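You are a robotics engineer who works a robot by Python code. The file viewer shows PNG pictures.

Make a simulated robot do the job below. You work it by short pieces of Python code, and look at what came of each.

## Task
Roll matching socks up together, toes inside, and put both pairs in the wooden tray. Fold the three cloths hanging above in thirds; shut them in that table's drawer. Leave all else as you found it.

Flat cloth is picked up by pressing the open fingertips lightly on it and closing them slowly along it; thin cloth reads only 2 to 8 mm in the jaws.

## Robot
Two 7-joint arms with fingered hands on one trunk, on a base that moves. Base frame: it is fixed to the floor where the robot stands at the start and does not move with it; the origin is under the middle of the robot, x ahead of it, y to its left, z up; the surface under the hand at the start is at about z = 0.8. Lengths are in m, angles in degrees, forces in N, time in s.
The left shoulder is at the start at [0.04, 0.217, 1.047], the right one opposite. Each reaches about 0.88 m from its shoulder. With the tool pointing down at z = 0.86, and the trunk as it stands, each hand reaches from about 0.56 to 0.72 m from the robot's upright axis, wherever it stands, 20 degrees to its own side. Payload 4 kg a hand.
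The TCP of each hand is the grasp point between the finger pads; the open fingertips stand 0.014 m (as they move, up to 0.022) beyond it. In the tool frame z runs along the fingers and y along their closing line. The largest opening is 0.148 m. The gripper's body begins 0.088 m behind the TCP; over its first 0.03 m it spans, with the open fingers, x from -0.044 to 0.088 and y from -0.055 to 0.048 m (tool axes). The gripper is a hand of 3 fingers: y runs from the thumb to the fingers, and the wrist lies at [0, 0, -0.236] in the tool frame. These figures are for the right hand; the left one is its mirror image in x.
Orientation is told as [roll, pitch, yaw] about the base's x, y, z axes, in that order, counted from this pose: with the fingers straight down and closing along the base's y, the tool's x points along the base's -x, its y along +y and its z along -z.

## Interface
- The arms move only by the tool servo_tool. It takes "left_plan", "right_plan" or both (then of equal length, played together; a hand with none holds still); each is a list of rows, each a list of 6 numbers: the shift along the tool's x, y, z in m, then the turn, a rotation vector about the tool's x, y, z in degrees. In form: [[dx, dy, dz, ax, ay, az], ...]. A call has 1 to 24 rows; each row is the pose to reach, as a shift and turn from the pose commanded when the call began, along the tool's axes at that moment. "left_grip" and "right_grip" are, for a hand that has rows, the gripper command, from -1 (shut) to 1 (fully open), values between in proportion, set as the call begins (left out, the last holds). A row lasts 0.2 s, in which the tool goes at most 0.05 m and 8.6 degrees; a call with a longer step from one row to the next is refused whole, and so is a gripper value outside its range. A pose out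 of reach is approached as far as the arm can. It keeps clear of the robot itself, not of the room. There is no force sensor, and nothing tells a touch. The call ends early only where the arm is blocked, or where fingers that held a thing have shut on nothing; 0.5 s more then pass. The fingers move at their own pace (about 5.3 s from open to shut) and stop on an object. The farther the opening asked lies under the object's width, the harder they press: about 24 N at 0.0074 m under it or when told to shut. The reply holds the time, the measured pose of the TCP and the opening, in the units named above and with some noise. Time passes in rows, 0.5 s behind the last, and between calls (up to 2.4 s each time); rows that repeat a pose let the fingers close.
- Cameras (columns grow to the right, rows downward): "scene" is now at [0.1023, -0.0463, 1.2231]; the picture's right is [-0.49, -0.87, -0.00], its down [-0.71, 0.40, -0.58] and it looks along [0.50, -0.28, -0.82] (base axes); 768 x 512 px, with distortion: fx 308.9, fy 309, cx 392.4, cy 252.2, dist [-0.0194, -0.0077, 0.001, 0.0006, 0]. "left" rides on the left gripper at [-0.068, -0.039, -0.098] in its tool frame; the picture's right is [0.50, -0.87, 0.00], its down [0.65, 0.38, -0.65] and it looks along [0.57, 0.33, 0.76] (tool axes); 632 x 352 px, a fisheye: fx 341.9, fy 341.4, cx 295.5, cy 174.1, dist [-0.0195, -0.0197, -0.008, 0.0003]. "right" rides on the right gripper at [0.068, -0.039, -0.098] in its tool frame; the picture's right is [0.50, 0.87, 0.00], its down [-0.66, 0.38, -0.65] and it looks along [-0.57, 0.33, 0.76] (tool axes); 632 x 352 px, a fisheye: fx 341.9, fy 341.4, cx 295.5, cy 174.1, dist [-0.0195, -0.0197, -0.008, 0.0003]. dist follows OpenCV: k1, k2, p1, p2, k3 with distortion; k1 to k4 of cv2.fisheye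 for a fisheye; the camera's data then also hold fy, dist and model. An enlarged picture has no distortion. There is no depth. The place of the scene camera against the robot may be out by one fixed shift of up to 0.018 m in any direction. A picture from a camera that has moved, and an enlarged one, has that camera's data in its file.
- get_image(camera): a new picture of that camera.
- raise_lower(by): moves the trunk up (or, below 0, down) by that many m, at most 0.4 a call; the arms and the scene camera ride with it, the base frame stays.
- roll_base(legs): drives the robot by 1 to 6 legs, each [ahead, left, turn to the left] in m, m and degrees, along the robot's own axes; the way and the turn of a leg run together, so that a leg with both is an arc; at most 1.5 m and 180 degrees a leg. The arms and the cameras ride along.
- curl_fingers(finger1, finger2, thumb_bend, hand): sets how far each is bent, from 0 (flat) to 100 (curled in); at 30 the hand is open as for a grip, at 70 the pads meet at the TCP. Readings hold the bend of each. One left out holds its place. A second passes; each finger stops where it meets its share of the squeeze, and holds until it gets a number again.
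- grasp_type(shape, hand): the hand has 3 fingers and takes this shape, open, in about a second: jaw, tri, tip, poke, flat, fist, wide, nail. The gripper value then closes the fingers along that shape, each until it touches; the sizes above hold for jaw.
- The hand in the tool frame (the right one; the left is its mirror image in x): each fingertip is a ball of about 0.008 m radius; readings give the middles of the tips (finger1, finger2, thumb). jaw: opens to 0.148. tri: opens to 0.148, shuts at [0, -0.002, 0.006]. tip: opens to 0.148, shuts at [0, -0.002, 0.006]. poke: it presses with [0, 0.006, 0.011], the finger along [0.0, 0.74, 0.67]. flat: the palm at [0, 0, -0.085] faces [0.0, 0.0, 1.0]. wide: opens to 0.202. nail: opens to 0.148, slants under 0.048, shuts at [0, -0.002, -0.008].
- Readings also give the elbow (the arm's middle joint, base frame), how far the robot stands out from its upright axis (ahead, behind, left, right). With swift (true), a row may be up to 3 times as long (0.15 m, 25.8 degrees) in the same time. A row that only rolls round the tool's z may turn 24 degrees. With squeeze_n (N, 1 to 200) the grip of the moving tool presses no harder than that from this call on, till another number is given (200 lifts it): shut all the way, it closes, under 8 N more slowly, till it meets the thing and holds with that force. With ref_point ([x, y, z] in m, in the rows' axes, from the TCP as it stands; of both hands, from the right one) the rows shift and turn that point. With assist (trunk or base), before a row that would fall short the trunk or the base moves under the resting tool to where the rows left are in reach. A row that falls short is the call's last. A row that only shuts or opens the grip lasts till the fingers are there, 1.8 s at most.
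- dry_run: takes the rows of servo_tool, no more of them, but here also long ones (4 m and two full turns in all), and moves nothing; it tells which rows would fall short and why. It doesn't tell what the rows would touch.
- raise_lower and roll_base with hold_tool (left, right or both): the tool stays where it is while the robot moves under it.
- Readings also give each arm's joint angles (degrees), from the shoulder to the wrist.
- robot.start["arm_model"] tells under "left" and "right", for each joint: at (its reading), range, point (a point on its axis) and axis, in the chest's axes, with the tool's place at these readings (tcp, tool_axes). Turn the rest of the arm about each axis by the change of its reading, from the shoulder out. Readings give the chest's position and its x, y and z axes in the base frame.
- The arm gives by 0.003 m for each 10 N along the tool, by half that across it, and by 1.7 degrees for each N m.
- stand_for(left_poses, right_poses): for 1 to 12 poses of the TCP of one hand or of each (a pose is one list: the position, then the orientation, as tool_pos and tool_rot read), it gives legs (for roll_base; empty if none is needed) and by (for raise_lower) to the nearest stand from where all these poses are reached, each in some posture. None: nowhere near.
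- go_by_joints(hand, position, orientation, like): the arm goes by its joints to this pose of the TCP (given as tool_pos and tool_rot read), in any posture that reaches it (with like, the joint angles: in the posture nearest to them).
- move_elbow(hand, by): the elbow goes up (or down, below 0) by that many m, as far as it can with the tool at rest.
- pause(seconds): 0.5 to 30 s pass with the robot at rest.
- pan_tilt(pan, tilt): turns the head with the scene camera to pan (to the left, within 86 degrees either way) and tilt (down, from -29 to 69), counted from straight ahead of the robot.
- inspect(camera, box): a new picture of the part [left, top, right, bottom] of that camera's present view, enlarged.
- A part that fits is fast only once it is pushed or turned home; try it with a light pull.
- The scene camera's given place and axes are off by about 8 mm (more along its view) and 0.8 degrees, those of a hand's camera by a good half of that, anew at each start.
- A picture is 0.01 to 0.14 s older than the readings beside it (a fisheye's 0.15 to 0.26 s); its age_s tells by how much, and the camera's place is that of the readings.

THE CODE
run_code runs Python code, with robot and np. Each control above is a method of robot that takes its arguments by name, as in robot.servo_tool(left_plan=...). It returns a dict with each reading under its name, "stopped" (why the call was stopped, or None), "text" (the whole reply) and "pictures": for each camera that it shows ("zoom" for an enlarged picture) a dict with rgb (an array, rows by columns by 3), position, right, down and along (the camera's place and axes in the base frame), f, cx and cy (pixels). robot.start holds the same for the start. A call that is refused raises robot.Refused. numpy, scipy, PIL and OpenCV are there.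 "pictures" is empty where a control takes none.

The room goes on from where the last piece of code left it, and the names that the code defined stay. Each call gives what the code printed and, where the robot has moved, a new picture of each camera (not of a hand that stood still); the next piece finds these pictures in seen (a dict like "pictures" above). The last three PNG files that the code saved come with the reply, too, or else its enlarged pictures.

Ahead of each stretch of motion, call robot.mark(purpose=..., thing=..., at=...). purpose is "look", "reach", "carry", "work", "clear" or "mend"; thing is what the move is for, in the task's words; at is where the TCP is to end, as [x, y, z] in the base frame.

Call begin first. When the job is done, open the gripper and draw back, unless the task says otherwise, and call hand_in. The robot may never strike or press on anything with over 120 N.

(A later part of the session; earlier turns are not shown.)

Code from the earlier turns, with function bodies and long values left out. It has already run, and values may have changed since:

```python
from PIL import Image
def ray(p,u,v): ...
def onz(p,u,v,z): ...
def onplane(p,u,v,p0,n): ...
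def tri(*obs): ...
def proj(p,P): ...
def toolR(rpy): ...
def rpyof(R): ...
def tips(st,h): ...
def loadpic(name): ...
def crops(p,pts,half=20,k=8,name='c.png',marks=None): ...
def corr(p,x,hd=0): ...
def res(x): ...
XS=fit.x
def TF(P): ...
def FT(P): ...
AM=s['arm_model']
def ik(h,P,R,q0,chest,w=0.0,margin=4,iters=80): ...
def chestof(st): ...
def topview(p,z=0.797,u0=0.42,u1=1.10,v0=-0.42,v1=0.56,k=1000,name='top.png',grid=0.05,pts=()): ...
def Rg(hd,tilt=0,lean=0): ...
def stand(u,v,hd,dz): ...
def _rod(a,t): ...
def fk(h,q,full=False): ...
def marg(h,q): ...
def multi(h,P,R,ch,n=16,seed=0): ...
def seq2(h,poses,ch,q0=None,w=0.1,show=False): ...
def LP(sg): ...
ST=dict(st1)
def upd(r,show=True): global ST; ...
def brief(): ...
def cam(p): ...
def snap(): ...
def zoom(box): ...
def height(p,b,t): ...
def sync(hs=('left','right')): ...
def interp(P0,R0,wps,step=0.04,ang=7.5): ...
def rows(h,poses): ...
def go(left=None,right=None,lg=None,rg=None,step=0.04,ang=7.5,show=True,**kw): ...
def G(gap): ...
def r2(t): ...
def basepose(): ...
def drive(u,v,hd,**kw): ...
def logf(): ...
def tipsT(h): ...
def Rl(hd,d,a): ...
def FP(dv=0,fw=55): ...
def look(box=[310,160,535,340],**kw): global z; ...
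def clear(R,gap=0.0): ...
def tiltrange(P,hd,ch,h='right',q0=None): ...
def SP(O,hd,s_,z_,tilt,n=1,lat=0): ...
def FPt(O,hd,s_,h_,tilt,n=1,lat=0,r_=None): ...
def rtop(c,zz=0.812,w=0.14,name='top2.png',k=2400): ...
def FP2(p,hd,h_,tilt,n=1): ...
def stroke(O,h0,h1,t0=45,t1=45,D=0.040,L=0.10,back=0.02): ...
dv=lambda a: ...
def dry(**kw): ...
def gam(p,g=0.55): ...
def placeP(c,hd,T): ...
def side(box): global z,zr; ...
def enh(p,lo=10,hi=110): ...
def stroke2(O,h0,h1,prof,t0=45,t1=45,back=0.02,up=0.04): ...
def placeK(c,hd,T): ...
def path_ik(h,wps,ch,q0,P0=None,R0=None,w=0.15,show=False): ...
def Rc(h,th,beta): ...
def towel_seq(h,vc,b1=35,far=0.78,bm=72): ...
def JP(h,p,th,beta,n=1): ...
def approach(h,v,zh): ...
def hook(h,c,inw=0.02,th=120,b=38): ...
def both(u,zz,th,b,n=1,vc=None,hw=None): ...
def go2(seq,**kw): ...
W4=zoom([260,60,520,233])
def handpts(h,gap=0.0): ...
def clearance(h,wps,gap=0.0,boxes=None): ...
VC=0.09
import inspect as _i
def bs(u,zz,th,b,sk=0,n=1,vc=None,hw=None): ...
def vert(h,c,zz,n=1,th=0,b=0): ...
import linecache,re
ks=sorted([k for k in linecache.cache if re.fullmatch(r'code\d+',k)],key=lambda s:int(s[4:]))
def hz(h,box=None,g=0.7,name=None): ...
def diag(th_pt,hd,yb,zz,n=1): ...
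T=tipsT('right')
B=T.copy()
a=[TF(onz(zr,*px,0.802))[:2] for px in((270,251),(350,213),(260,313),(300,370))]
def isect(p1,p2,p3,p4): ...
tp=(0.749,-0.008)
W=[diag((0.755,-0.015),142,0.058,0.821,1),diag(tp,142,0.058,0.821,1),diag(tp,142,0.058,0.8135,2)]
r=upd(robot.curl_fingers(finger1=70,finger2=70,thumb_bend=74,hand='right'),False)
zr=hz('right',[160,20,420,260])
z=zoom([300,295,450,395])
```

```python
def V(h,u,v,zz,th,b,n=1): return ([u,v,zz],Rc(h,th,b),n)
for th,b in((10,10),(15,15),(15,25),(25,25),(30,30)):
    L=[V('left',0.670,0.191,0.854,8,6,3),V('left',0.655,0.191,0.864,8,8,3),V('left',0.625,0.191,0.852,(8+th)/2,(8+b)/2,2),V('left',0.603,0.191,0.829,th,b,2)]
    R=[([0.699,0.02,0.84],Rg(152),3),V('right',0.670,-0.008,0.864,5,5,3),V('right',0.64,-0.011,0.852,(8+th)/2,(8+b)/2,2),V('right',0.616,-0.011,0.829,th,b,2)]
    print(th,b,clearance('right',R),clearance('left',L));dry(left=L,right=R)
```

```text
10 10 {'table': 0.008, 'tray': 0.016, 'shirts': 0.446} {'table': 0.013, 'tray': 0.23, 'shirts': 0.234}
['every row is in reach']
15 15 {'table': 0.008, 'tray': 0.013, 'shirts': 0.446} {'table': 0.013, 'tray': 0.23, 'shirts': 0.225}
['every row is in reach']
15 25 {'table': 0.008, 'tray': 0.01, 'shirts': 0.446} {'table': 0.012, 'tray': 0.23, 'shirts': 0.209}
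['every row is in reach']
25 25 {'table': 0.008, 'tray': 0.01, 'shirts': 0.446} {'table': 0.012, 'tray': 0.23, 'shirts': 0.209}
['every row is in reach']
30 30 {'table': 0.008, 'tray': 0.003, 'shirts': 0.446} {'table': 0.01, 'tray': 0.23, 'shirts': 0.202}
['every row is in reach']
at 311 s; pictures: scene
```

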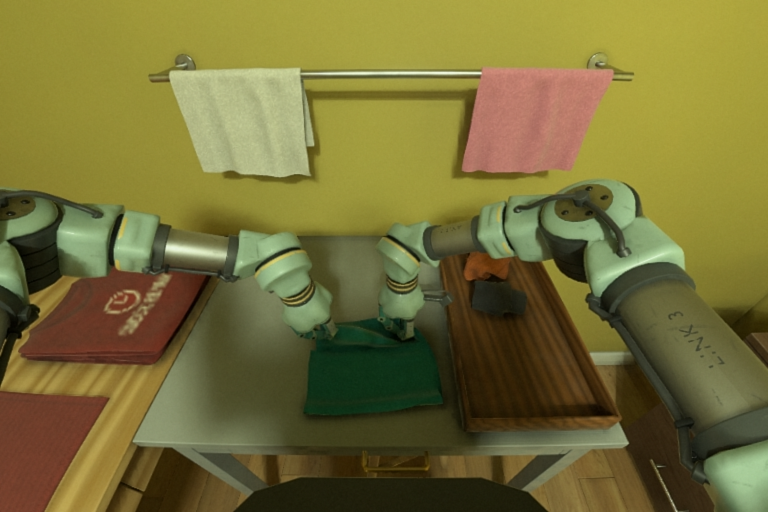

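```python
th,b=22,16
L=[V('left',0.670,0.191,0.854,8,6,3),V('left',0.655,0.191,0.864,8,8,4),V('left',0.625,0.191,0.854,15,12,2)]
R=[([0.699,0.02,0.84],Rg(152),3),V('right',0.670,-0.008,0.864,5,5,4),V('right',0.64,-0.011,0.854,15,12,2)]
robot.mark(purpose='work',thing='green cloth',at=list(FT([0.61,VC,0.83])))
go2(list(zip(L,R)))
z=zoom([280,290,480,430]);Image.fromarray(gam(z,0.6)['rgb']).save('z.png')
```

```text
['every row is in reach']
t 313.5 stopped None base [0.158 0.048] -0.5 chest z 1.1955
  left [0.6249 0.1905 0.8548] [-15.5, 11.6, 49.7] gap 0.0 [70.0, 70.0, 69.0] q [  95   40 -122  121 -135   60   74] el [0.5  0.48 1.21]
  right [ 0.6396 -0.0112  0.8551] [-15.3, -11.4, 56.4] gap 0.0013 [68.0, 67.0, 69.0] q [ 100   23 -127  114 -130   54   86] el [ 0.54 -0.29  1.24]
  err {'left': array([-0.0001, -0.0005,  0.0008]), 'right': array([-0.0004, -0.0002,  0.0011])}
at 313 s; pictures: scene, right, left, z.png
```

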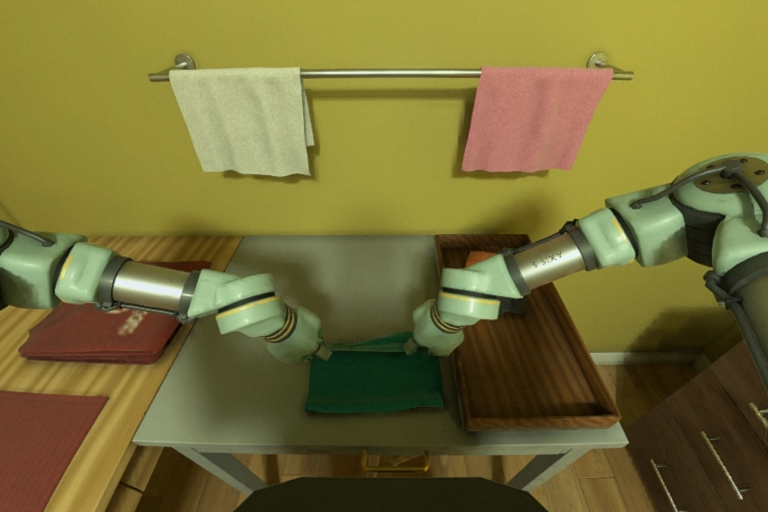

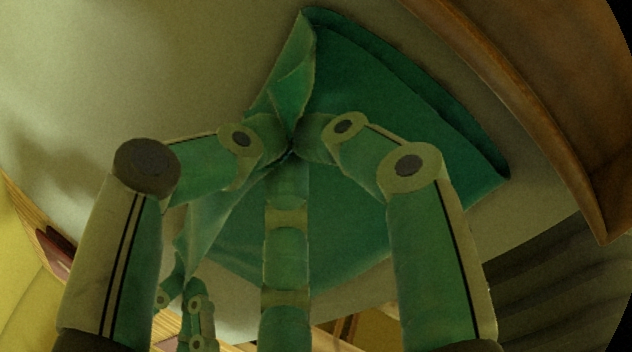

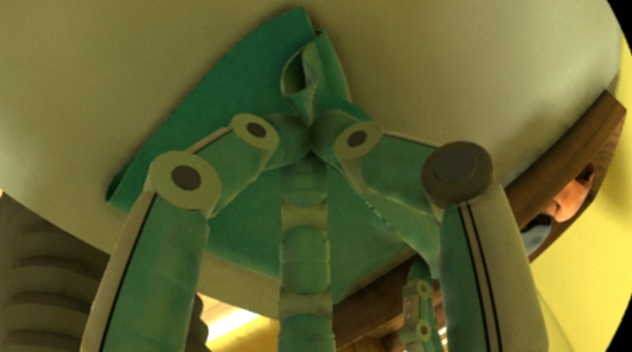

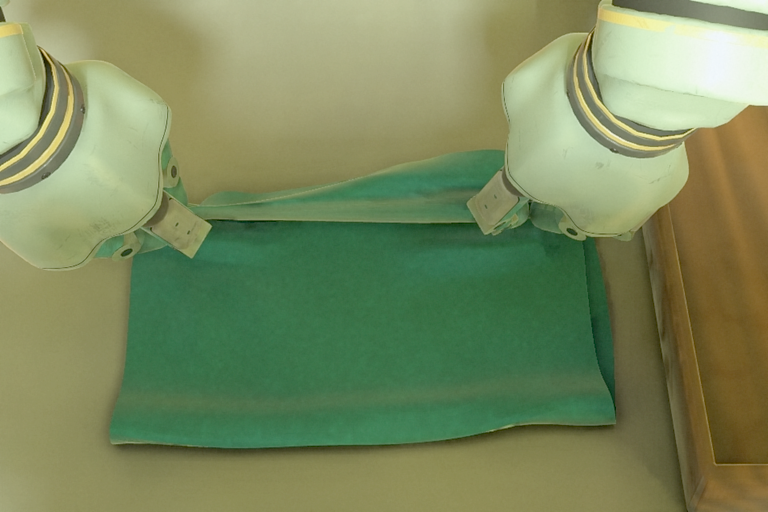

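```python
L=[V('left',0.599,0.191,0.831,22,14,3)];R=[V('right',0.613,-0.010,0.831,22,14,3)]
go2(list(zip(L,R)))
z0=zoom([280,290,480,430]);Image.fromarray(gam(z0,0.6)['rgb']).save('z0.png')
L=[V('left',0.592,0.191,0.834,22,14,5),V('left',0.585,0.205,0.875,15,14,3),V('left',0.60,0.26,0.93,8,22,3)]
R=[V('right',0.606,-0.010,0.834,22,14,5),V('right',0.598,-0.015,0.875,15,14,3),V('right',0.61,-0.06,0.94,8,22,3)]
print(clearance('right',R,0.035))
robot.mark(purpose='clear',thing='green cloth',at=list(FT([0.60,VC,0.93])))
go2(list(zip(L,R)),lg=G(0.035),rg=G(0.035))
z=zoom([280,290,480,430]);Image.fromarray(gam(z,0.6)['rgb']).save('z.png')
```

```text
['every row is in reach']
t 314.9 stopped None base [0.158 0.048] -0.5 chest z 1.1971
  left [0.5986 0.1909 0.8318] [-22.6, 13.0, 47.6] gap 0.0 [70.0, 70.0, 69.0] q [  88   43 -122  129 -158   64   85] el [0.49 0.5  1.17]
  right [ 0.6123 -0.0104  0.8315] [-22.7, -13.0, 58.7] gap 0.0013 [68.0, 67.0, 69.0] q [  93   25 -127  122 -156   61   99] el [ 0.54 -0.3   1.2 ]
  err {'left': array([-0.0004, -0.0001,  0.0008]), 'right': array([-0.0007, -0.0004,  0.0005])}
{'table': 0.008, 'tray': 0.003, 'shirts': 0.487}
['every row is in reach']
t 317.7 stopped None base [0.158 0.048] -0.5 chest z 1.1966
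  left [0.6    0.2601 0.9308] [-8.7, 22.0, 49.6] gap 0.0355 [60.0, 60.0, 61.0] q [ 107   58 -123  121 -101   55   42] el [0.41 0.56 1.25]
  right [ 0.6097 -0.0606  0.9415] [-8.9, -21.7, 56.6] gap 0.0348 [60.0, 60.0, 61.0] q [ 110   40 -125  121 -103   47   63] el [ 0.48 -0.38  1.28]
  err {'left': array([0.    , 0.0001, 0.0008]), 'right': array([-0.0003, -0.0006,  0.0015])}
at 318 s; pictures: scene, right, left, z0.png, z.png
```

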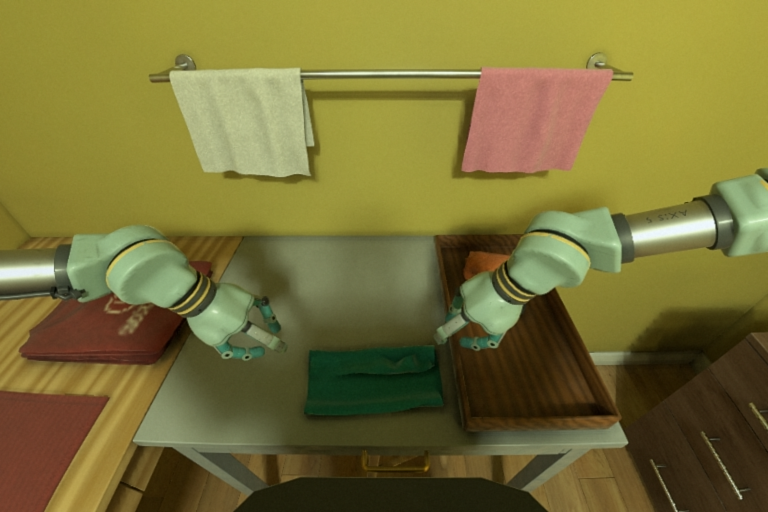

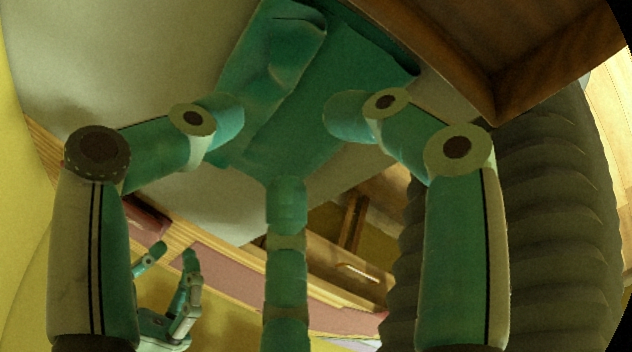

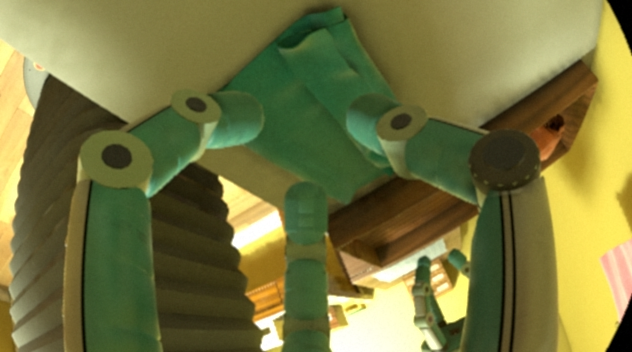

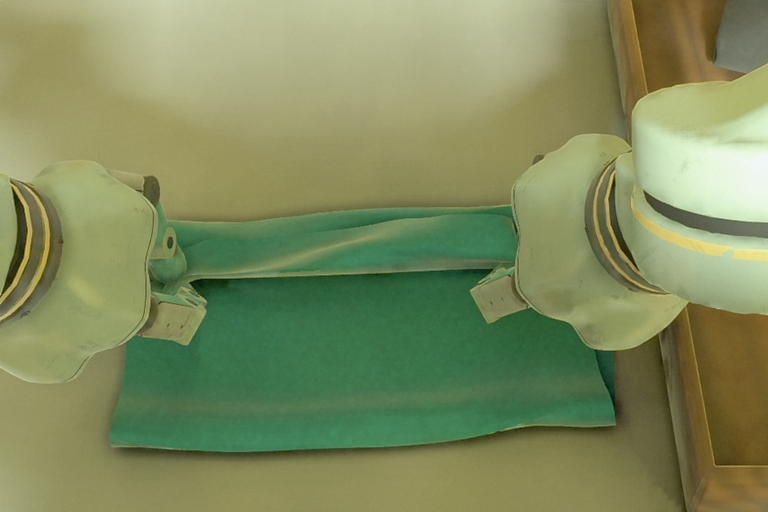

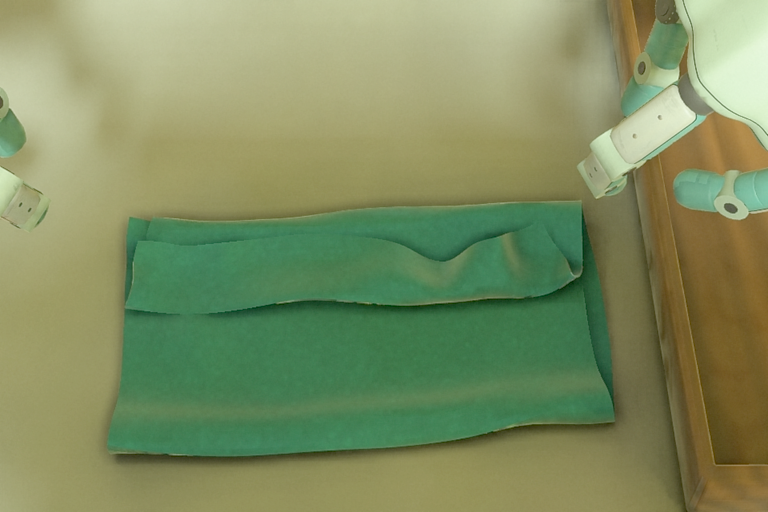

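```python
zl=hz('left',[230,0,420,190],0.8);zr=hz('right',[190,0,380,190],0.55)
z=zoom([300,330,450,430]);Image.fromarray(gam(z,0.6)['rgb']).save('z.png')
```

```text
at 318 s; pictures: zl.png, zr.png, z.png
```

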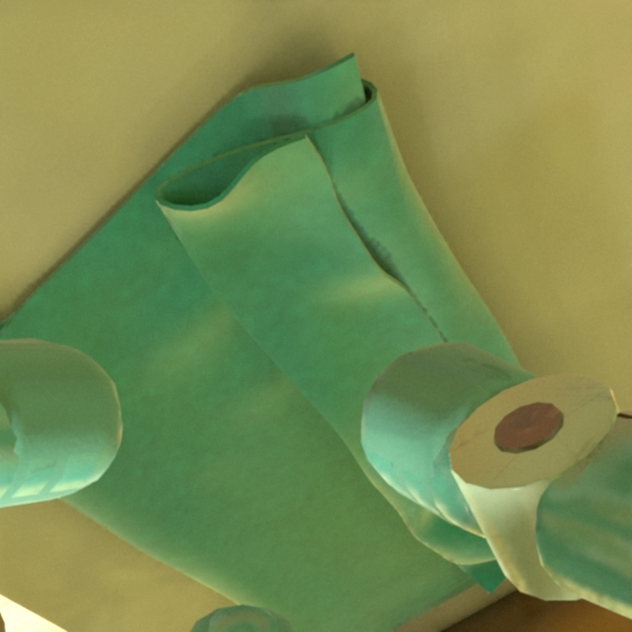

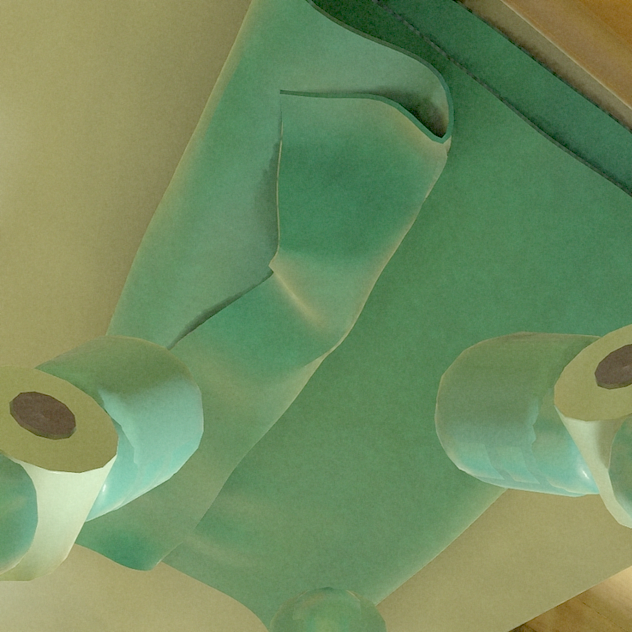

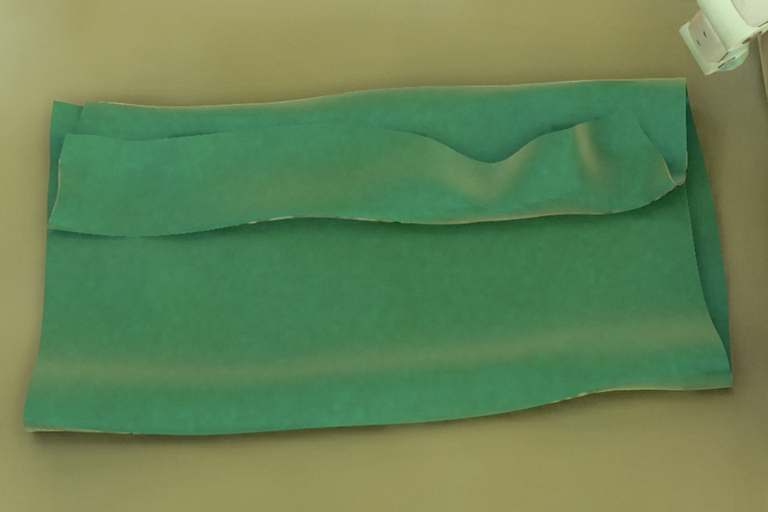

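```python
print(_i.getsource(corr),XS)
def hz(h,box=None,g=0.7,name=None):
    box=box or ([120,0,480,220] if h=='right' else [130,0,490,220])
    q=robot.inspect(camera=h,box=box)['pictures']['zoom'];Image.fromarray(gam(q,g)['rgb']).save(name or 'z%s.png'%h[0]);return q
zl=robot.inspect(camera='left',box=[230,0,420,190])['pictures']['zoom'];zr=robot.inspect(camera='right',box=[190,0,380,190])['pictures']['zoom']
print(proj(zl,FT(tipsT('left'))),proj(zr,FT(tipsT('right'))))
for nm,obs in(('remL',((zl,307,136),(z,64,134))),('hemL',((zl,353,55),(z,53,100))),('apexL',((zl,157,200),(z,50,228))),('remR',((zr,281,92),(z,628,110))),('wave',((zr,270,263),(z,578,124))),('apexR',((zr,445,142),(z,676,184))),('foldL2',((zl,372,84),(z,86,102)))):
    x,e=tri(*obs);print(nm,np.round(TF(x),4),e)
for px in((24,428),(732,387),(686,78),(350,125),(350,218),(490,162),(380,88)): print(px,np.round(TF(onz(z,*px,0.808)),3))
```

```text
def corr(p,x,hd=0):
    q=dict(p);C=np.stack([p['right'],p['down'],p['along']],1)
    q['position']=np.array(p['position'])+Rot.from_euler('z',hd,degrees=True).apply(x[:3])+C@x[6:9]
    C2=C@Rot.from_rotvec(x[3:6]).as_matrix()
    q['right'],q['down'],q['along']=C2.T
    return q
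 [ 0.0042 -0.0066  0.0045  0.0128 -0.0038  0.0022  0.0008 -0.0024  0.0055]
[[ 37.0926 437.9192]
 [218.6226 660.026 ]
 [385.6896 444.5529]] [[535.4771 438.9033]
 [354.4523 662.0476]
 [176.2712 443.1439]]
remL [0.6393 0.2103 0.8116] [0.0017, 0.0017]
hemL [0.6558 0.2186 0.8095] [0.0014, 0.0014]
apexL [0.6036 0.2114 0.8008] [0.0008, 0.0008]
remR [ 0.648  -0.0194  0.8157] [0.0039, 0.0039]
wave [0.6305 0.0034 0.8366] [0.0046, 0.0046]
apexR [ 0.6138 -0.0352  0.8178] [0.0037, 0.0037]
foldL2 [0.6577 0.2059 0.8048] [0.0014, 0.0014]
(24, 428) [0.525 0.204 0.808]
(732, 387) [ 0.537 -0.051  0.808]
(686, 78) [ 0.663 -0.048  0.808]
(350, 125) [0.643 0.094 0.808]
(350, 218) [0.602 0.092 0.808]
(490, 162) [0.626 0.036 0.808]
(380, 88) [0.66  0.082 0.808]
at 318 s; pictures: 421_zoom.png, 422_zoom.png
```

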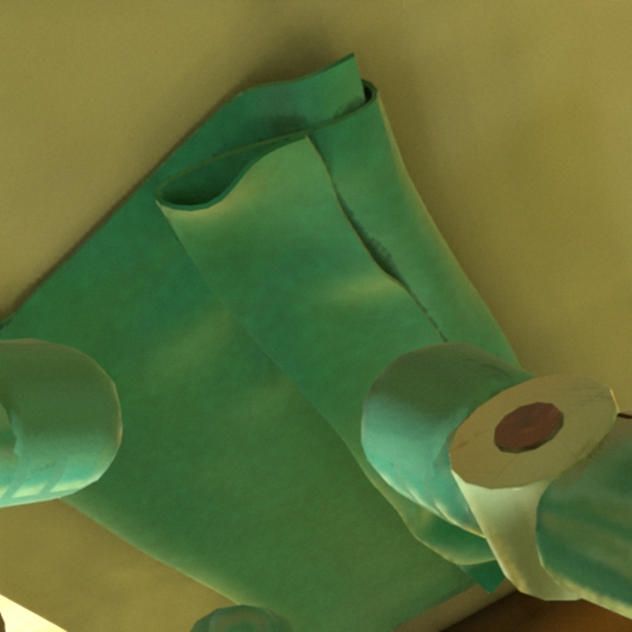

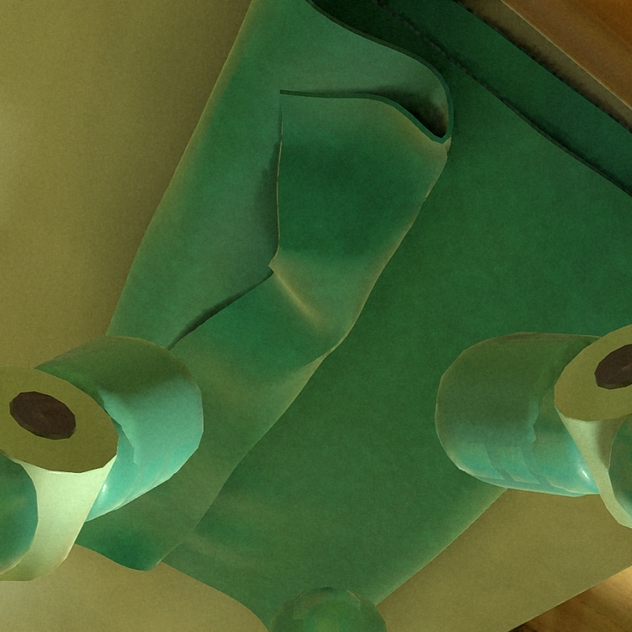

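```python
def FP(h,u,v,zb,th,gap,n=1,b=0):
    """pose putting the two finger tips' bottoms at height zb, at u"""
    R=Rc(h,th,b);y=0.004+0.037*gap/0.148
    return (list(np.array([u,v,zb+0.008])-TF(R@np.array([0,y,0.006]))),R,n)
def fb(u,zb,n=1,th=12,gap=0.05,vl=0.158,vr=0.008,sk=0.004): return FP('left',u-sk,vl,zb,th,gap,n),FP('right',u+sk,vr,zb,th,gap,n)
seq=[fb(0.655,0.85,5),fb(0.645,0.818,2),fb(0.637,0.808,2),fb(0.60,0.808,4),fb(0.565,0.8075,4),fb(0.55,0.815,2),fb(0.545,0.86,2,8)]
print(clearance('right',[b for a,b in seq],0.05))
robot.mark(purpose='mend',thing='green cloth turned-back edge',at=list(FT([0.55,VC,0.83])))
go2(seq,lg=G(0.05),rg=G(0.05))
z=zoom([280,310,480,450]);Image.fromarray(gam(z,0.6)['rgb']).save('z.png')
```

```text
{'table': 0.007, 'tray': 0.025, 'shirts': 0.453}
['every row is in reach']
t 322.6 stopped None base [0.158 0.048] -0.5 chest z 1.1974
  left [0.5554 0.1576 0.8768] [-7.9, 0.1, 53.1] gap 0.0498 [56.0, 56.0, 57.0] q [ 103   25 -125  128 -128   72   87] el [0.54 0.4  1.26]
  right [0.5637 0.0075 0.8767] [-7.9, 0.1, 53.1] gap 0.0488 [57.0, 57.0, 57.0] q [ 105   12 -126  120 -121   67   91] el [ 0.55 -0.22  1.27]
  err {'left': array([-0.0011, -0.0004,  0.0006]), 'right': array([-0.0008, -0.0005,  0.0005])}
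at 323 s; pictures: scene, right, left, z.png
```

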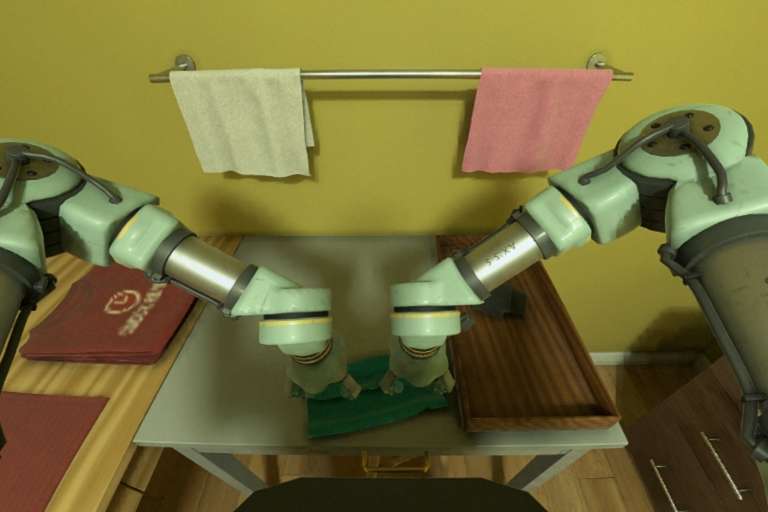

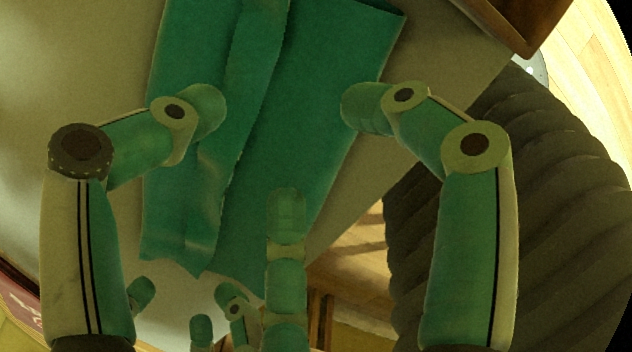

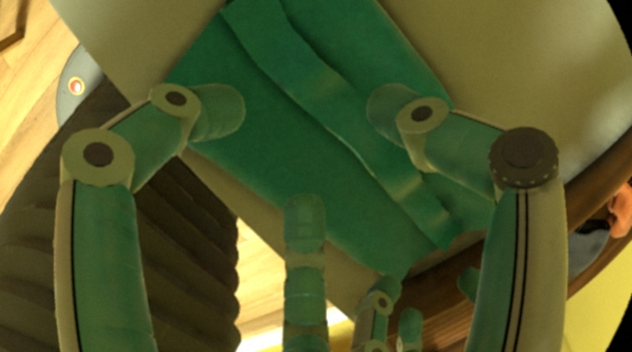

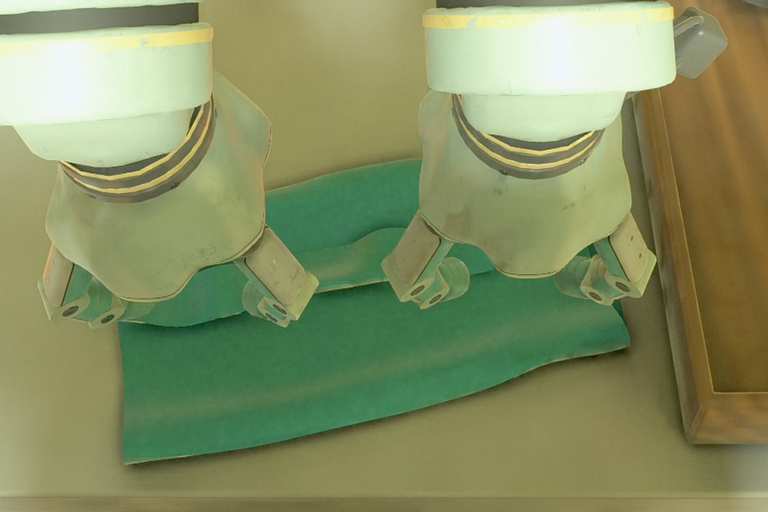

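```python
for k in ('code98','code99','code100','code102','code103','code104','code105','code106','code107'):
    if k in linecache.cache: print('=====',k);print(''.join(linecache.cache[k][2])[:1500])
Wz=zoom([160,55,340,195]);Image.fromarray(Wz['rgb']).save('z.png')
print(np.array(AM['left']['range']),np.array(AM['right']['range']))
```

```text
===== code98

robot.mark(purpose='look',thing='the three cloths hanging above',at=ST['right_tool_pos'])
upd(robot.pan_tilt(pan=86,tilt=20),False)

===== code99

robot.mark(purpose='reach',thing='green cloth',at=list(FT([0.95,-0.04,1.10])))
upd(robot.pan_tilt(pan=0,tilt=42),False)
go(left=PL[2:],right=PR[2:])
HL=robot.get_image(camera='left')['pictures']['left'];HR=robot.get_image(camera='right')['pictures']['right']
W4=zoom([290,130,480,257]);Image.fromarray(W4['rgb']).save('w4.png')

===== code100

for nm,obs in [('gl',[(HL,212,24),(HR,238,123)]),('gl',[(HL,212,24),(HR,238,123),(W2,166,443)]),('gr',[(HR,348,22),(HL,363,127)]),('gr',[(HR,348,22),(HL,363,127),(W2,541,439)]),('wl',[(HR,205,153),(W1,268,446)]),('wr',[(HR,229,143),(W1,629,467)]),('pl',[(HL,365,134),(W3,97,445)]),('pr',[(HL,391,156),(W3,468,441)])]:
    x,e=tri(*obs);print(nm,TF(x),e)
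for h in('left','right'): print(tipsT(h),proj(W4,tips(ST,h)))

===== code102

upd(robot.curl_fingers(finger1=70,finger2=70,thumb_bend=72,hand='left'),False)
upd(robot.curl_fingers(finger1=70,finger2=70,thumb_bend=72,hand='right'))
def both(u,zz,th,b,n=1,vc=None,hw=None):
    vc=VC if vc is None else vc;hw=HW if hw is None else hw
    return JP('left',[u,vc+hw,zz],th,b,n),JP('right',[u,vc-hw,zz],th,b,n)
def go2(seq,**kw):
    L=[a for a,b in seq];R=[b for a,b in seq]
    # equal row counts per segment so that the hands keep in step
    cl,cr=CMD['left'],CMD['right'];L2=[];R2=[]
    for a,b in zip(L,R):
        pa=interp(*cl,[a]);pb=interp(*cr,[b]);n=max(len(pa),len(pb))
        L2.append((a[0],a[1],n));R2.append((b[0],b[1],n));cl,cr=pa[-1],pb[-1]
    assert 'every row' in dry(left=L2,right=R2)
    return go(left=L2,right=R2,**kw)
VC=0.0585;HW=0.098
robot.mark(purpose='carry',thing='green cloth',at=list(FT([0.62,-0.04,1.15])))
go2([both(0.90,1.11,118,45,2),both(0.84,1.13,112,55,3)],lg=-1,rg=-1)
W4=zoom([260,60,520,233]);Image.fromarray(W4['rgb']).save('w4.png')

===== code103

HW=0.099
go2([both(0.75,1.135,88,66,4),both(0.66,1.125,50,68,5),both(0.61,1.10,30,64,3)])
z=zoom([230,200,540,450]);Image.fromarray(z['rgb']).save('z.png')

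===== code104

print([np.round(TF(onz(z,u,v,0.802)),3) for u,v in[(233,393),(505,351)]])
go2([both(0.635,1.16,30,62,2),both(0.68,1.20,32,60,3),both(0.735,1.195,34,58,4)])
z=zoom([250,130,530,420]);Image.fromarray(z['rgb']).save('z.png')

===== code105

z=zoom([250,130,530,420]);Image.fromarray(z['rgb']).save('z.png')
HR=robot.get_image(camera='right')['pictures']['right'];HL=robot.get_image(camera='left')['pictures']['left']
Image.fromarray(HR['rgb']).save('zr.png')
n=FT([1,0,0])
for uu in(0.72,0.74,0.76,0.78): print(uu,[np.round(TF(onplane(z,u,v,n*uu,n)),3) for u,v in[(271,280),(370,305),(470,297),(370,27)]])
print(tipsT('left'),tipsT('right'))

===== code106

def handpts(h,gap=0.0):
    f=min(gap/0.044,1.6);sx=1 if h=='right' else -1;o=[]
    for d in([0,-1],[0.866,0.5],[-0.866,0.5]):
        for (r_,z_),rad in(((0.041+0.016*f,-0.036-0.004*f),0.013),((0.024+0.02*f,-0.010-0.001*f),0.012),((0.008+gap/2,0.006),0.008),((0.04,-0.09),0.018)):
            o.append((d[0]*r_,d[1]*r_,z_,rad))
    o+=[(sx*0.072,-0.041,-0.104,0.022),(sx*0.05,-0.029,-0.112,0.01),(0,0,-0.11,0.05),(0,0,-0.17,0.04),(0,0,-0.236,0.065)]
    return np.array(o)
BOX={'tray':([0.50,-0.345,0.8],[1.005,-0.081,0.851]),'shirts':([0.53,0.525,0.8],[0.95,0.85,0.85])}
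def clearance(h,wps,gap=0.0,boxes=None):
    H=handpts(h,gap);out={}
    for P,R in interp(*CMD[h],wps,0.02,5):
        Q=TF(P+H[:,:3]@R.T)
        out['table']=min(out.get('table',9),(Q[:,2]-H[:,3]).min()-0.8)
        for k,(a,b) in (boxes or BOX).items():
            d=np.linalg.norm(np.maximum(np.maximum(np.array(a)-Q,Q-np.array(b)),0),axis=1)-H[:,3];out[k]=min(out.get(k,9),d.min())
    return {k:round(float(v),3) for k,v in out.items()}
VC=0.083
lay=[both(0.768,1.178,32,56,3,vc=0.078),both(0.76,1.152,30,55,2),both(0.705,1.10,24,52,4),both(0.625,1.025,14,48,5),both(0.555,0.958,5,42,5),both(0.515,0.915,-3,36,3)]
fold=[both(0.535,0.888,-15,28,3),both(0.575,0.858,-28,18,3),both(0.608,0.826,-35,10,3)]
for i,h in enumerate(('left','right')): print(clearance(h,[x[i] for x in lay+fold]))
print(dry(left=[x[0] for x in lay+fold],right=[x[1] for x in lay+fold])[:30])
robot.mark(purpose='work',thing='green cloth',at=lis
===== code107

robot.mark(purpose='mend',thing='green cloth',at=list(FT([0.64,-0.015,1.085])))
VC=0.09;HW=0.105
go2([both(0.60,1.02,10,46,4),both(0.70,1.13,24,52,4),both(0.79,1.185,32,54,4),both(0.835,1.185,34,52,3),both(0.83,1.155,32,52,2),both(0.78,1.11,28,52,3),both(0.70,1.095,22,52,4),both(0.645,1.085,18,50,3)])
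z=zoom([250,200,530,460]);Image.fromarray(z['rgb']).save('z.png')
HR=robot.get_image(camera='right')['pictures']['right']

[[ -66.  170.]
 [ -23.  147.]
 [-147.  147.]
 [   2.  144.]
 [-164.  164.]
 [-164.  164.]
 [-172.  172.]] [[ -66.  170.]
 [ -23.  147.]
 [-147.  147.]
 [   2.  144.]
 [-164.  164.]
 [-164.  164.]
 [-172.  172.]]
at 323 s; pictures: z.png
```

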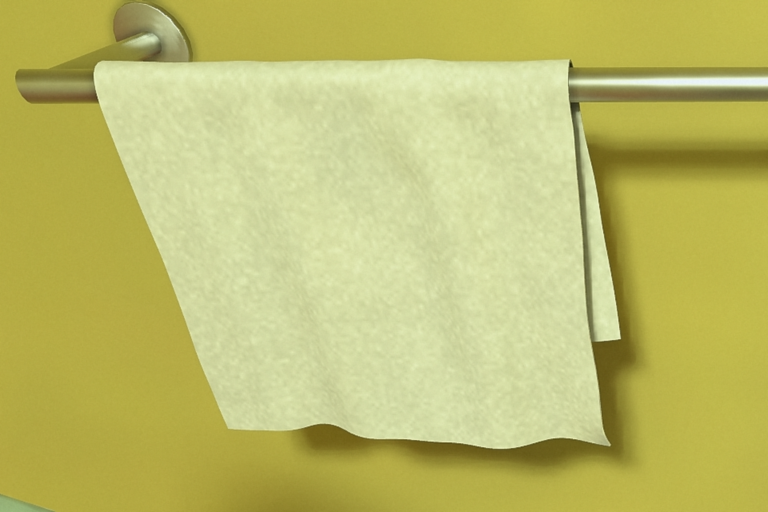

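```python
def zpath(uf,Lg=0.350,T=0.123,vc=None,hw=None):
    B=lambda *a,**k: both(*a,vc=vc,hw=hw,**k)
    zt=0.80+Lg
    land=[B(uf+0.02,zt+0.035,32,54,4),B(uf+0.07,zt+0.03,34,52,3),B(uf+0.065,zt+0.002,32,52,2),B(uf+0.015,zt-0.042,28,52,3),B(uf-0.06,zt-0.057,22,52,4),B(uf-0.112,zt-0.067,18,50,3)]
    r1=[B(uf-T-0.008,zt-T-0.003,12,47,3)]
    r2=[B(uf-0.06,zt-T-0.068,5,38,3),B(uf+0.008,zt-2*T-0.003,0,26,4)]
    fin=[B(uf-0.02,0.872,12,26,2),B(uf-0.06,0.85,24,26,3),B(uf-T+0.026,0.829,30,26,3)]
    return land,r1,r2,fin
def pull(vc,hw):
    B=lambda *a: both(*a,vc=vc,hw=hw)
    return [B(0.90,1.11,118,45,2),B(0.84,1.135,112,55,3),B(0.76,1.165,88,64,4),B(0.685,1.185,52,64,5),B(0.64,1.19,34,60,3)]
for bu,bv,bh in((0.195,0.21,0),(0.195,0.21,5),(0.18,0.21,5),(0.195,0.21,10),(0.195,0.18,10)):
    ch=stand(bu,bv,bh,0.151);out=[]
    for i,(h,c) in enumerate((('left',(0.937,0.463,1.082)),('right',(0.928,0.224,1.071)))):
        v=c[1]+(-0.02 if i==0 else 0.02)
        segs=[approach(h,v,c[2])+hook(h,c),[x[i] for x in pull(0.343,0.1)]]+[[x[i] for x in s] for s in zpath(0.74,vc=0.36,hw=0.103)]
        q=ST[h+'_joint angles'];o=[]
        for s in segs:
            m,q,el=path_ik(h,s,ch,q,w=0.05);o.append(m)
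        out.append(o)
    print(bu,bv,bh,out)
```

```text
0.195 0.21 0 [[14, 33, 32, 30, 38, 24], [21, 19, 20, 19, 29, -44]]
0.195 0.21 5 [[13, 37, 36, 33, 41, 27], [13, 15, 16, 15, 25, -61]]
0.18 0.21 5 [[-10, 38, 39, 37, 45, 30], [19, 18, 19, 18, 28, -48]]
0.195 0.21 10 [[-13, 38, 40, 38, 46, 31], [7, 11, 12, 11, 21, -78]]
0.195 0.18 10 [[-370, -814, 38, 41, 45, 34], [5, 12, 13, 12, 22, -74]]
at 323 s; pictures: none, as the robot has not moved
```

```python
for bu,bv,bh in((0.19,0.21,0),(0.19,0.21,-5)):
    ch=stand(bu,bv,bh,0.151);h='right';i=1;c=(0.928,0.224,1.071)
    land,r1,r2,fin=zpath(0.74,vc=0.36,hw=0.103)
    q=ST[h+'_joint angles']
    for s in [approach(h,0.244,c[2])+hook(h,c),[x[i] for x in pull(0.343,0.1)]]+[[x[i] for x in s] for s in (land,r1,r2)]: m,q,el=path_ik(h,s,ch,q,w=0.05);print(m,end=' ')
    cl=(0.937,0.463,1.082);print('left',path_ik('left',approach('left',0.443,cl[2])+hook('left',cl),ch,ST['left_joint angles'],w=0.05)[0])
    for th in(15,22,30,38):
        print(th,[path_ik(h,[JP(h,[0.68,0.257,0.85],th*0.7,b),JP(h,[0.643,0.257,0.829],th,b)],ch,q,w=0.05)[0] for b in(20,30,40,50)])
for b in(26,35,45,55): print(b,clear(Rc('right',30,b),0.0),clear(Rc('right',30,b),0.03))
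```

```text
21 20 21 20 31 left 14
15 [21, 22, 28, 39]
22 [8, 9, 16, 31]
30 [-32, -36, 2, 18]
38 [-98, -108, -45, 7]
22 24 25 24 30 left 12
15 [27, 27, 34, 40]
22 [13, 13, 20, 36]
30 [-17, -20, 5, 22]
38 [-83, -91, -31, 10]
26 [0.0087 0.0181 0.012 ] [0.0012 0.026  0.0109]
35 [0.0083 0.0212 0.0108] [0.0008 0.03   0.0081]
45 [0.0077 0.0246 0.0094] [0.0002 0.0348 0.0052]
55 [0.007  0.0306 0.0081] [-0.0005  0.0392  0.0026]
at 323 s; pictures: none, as the robot has not moved
```

```python
robot.mark(purpose='reach',thing='white cloth',at=list(FT([0.89,0.244,1.05])))
db=np.array([0.19-0.158,0.21-0.048])
PL=approach('left',0.443,1.08);PR=approach('right',0.244,1.072)
sh=lambda w:([w[0][0]-db[0],w[0][1]-db[1],w[0][2]],w[1],w[2])
go2([(sh(PL[0]),sh(PR[0]))],show=False)
drive(0.19,0.21,-0.5)
for h in('right','left'): upd(robot.curl_fingers(finger1=69,finger2=69,thumb_bend=34,hand=h),False)
go2(list(zip(PL[1:],PR[1:])))
HL=robot.get_image(camera='left')['pictures']['left'];HR=robot.get_image(camera='right')['pictures']['right']
W4=zoom([220,110,430,250]);Image.fromarray(W4['rgb']).save('w4.png')
Gz=zoom([400,330,620,477]);Image.fromarray(gam(Gz,0.6)['rgb']).save('z.png')
```

```text
['every row is in reach']
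Traceback (most recent call last):
  File "code135", line 6, in <module>
    drive(0.19,0.21,-0.5)
    ~~~~~^^^^^^^^^^^^^^^^
  File "code23", line 5, in drive
    b=basepose();d=r2(-np.radians(b[2]))@(np.array([u,v])-b[:2]);t=hd-b[2]
                   ~~^^^^^^^^^^^^^^^^^^^
TypeError: 'list' object is not callable
at 326 s; pictures: scene, right, left
```

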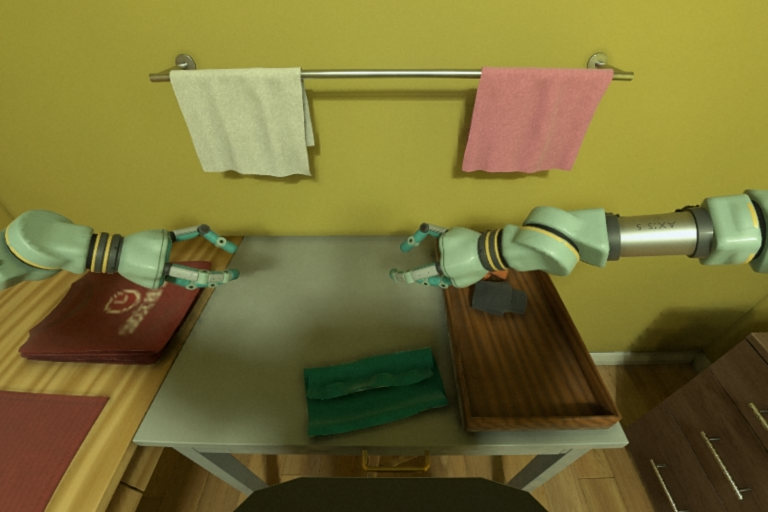

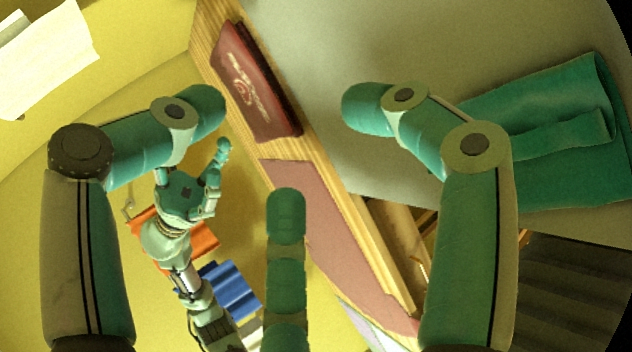

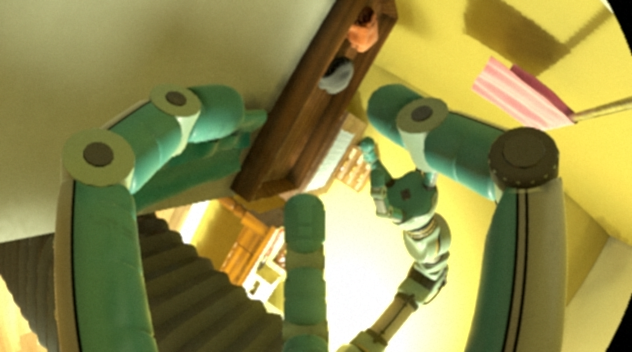

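```python
def r2(a): return np.array([[np.cos(a),-np.sin(a)],[np.sin(a),np.cos(a)]])
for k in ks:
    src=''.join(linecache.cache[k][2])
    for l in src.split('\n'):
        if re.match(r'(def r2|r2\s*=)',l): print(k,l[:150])
drive(0.19,0.21,-0.5)
for h in('right','left'): upd(robot.curl_fingers(finger1=69,finger2=69,thumb_bend=34,hand=h),False)
go2(list(zip(PL[1:],PR[1:])))
HL=robot.get_image(camera='left')['pictures']['left'];HR=robot.get_image(camera='right')['pictures']['right']
W4=zoom([220,110,430,250]);Image.fromarray(W4['rgb']).save('w4.png')
```

```text
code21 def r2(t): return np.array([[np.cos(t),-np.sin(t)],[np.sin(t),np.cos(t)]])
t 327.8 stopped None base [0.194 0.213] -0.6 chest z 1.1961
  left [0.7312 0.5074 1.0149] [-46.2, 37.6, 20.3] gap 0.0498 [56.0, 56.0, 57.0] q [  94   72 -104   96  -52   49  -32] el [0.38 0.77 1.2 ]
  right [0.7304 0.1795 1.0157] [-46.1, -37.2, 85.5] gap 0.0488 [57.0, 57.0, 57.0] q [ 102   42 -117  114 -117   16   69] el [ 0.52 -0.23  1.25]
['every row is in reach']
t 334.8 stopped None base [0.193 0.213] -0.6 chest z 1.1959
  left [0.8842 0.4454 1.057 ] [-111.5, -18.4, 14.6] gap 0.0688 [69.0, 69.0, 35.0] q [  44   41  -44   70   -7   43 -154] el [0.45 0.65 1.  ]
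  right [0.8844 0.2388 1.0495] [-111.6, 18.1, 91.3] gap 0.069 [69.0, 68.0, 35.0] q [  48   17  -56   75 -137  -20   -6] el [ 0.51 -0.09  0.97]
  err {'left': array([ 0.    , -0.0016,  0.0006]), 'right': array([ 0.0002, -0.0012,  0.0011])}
at 335 s; pictures: scene, right, left, w4.png
```

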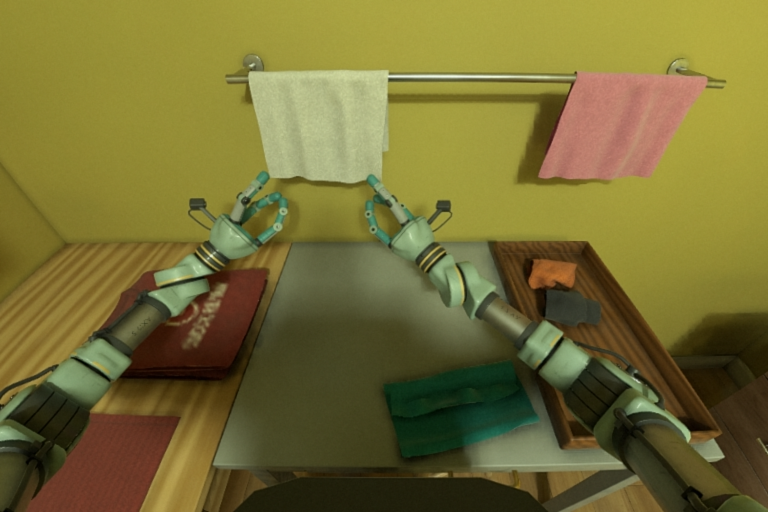

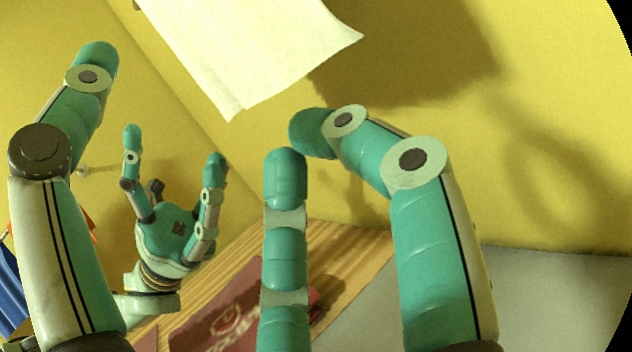

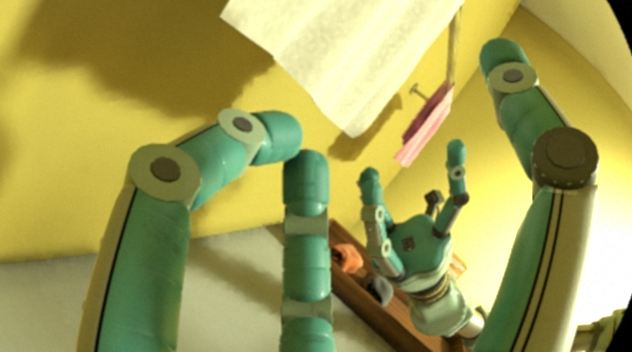

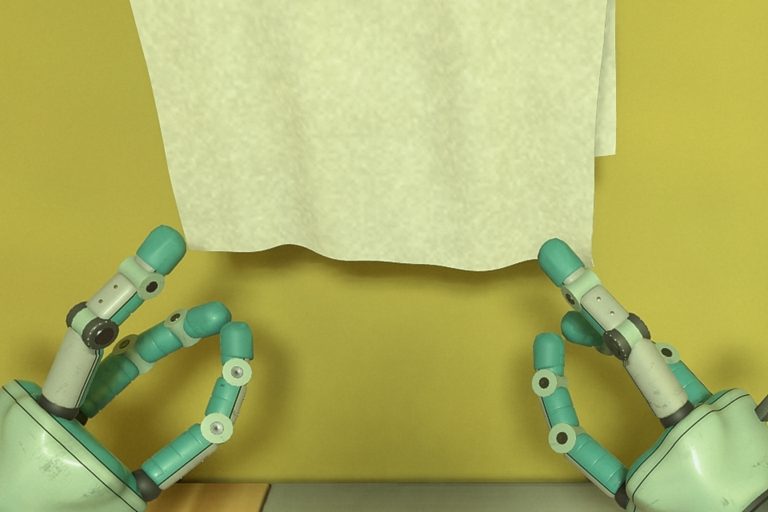

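```python
for nm,obs in [('wl',[(HL,220,15),(HR,228,122)]),('wl',[(HL,220,15),(HR,228,122),(W4,189,249)]),('wr',[(HR,364,36),(HL,353,138)]),('wr',[(HR,364,36),(HL,353,138),(W4,593,267)]),('wr',[(HR,364,36),(W4,593,267)]),('wl',[(HL,220,15),(W4,189,249)])]:
    x,e=tri(*obs);print(nm,np.round(TF(x),4),e)
for h in('left','right'): print(np.round(tipsT(h),3),np.round(proj(W4,tips(ST,h))))
p=snap();topview(gam(p,0.6),z=0.805,u0=0.44,u1=0.80,v0=-0.12,v1=0.3,k=1800,name='top.png')
```

```text
wl [0.9379 0.4665 1.085 ] [0.0009, 0.0009]
wl [0.9373 0.4643 1.0833] [0.0022, 0.0026, 0.0039]
wr [0.933  0.2225 1.0724] [0.0006, 0.0006]
wr [0.9322 0.2228 1.0713] [0.001, 0.0019, 0.0027]
wr [0.9316 0.2225 1.0704] [0.0018, 0.0018]
wl [0.9382 0.4644 1.0817] [0.0028, 0.0028]
[[0.895 0.448 1.058]
 [0.885 0.436 1.052]
 [0.851 0.441 1.127]] [[204. 317.]
 [223. 334.]
 [160. 244.]]
[[0.896 0.235 1.049]
 [0.885 0.249 1.045]
 [0.852 0.243 1.12 ]] [[573. 327.]
 [549. 344.]
 [549. 253.]]
at 335 s; pictures: top.png
```

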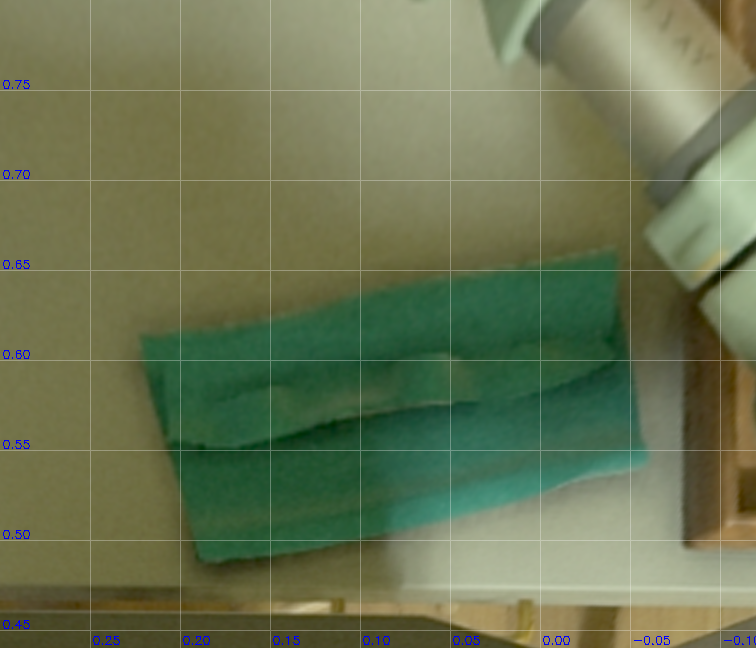

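```python
PL=hook('left',(0.938,0.466,1.084),inw=0.025);PR=hook('right',(0.932,0.2225,1.072),inw=0.022)
go2(list(zip(PL,PR)))
W4=zoom([220,110,430,250]);Image.fromarray(W4['rgb']).save('w4.png')
```

```text
['every row is in reach']
t 338.0 stopped None base [0.193 0.213] -0.6 chest z 1.1959
  left [0.9347 0.4437 1.1027] [-114.3, -17.8, 18.7] gap 0.0688 [69.0, 69.0, 35.0] q [  51   36  -42   61  -10   42 -151] el [0.49 0.62 1.02]
  right [0.9287 0.2393 1.0901] [-114.7, 18.0, 87.1] gap 0.069 [69.0, 68.0, 35.0] q [  54   13  -56   65 -134  -23   -5] el [ 0.53 -0.07  1.  ]
  err {'left': array([-0.0003, -0.001 ,  0.0016]), 'right': array([-0.0002, -0.0015,  0.001 ])}
at 338 s; pictures: scene, right, left, w4.png
```

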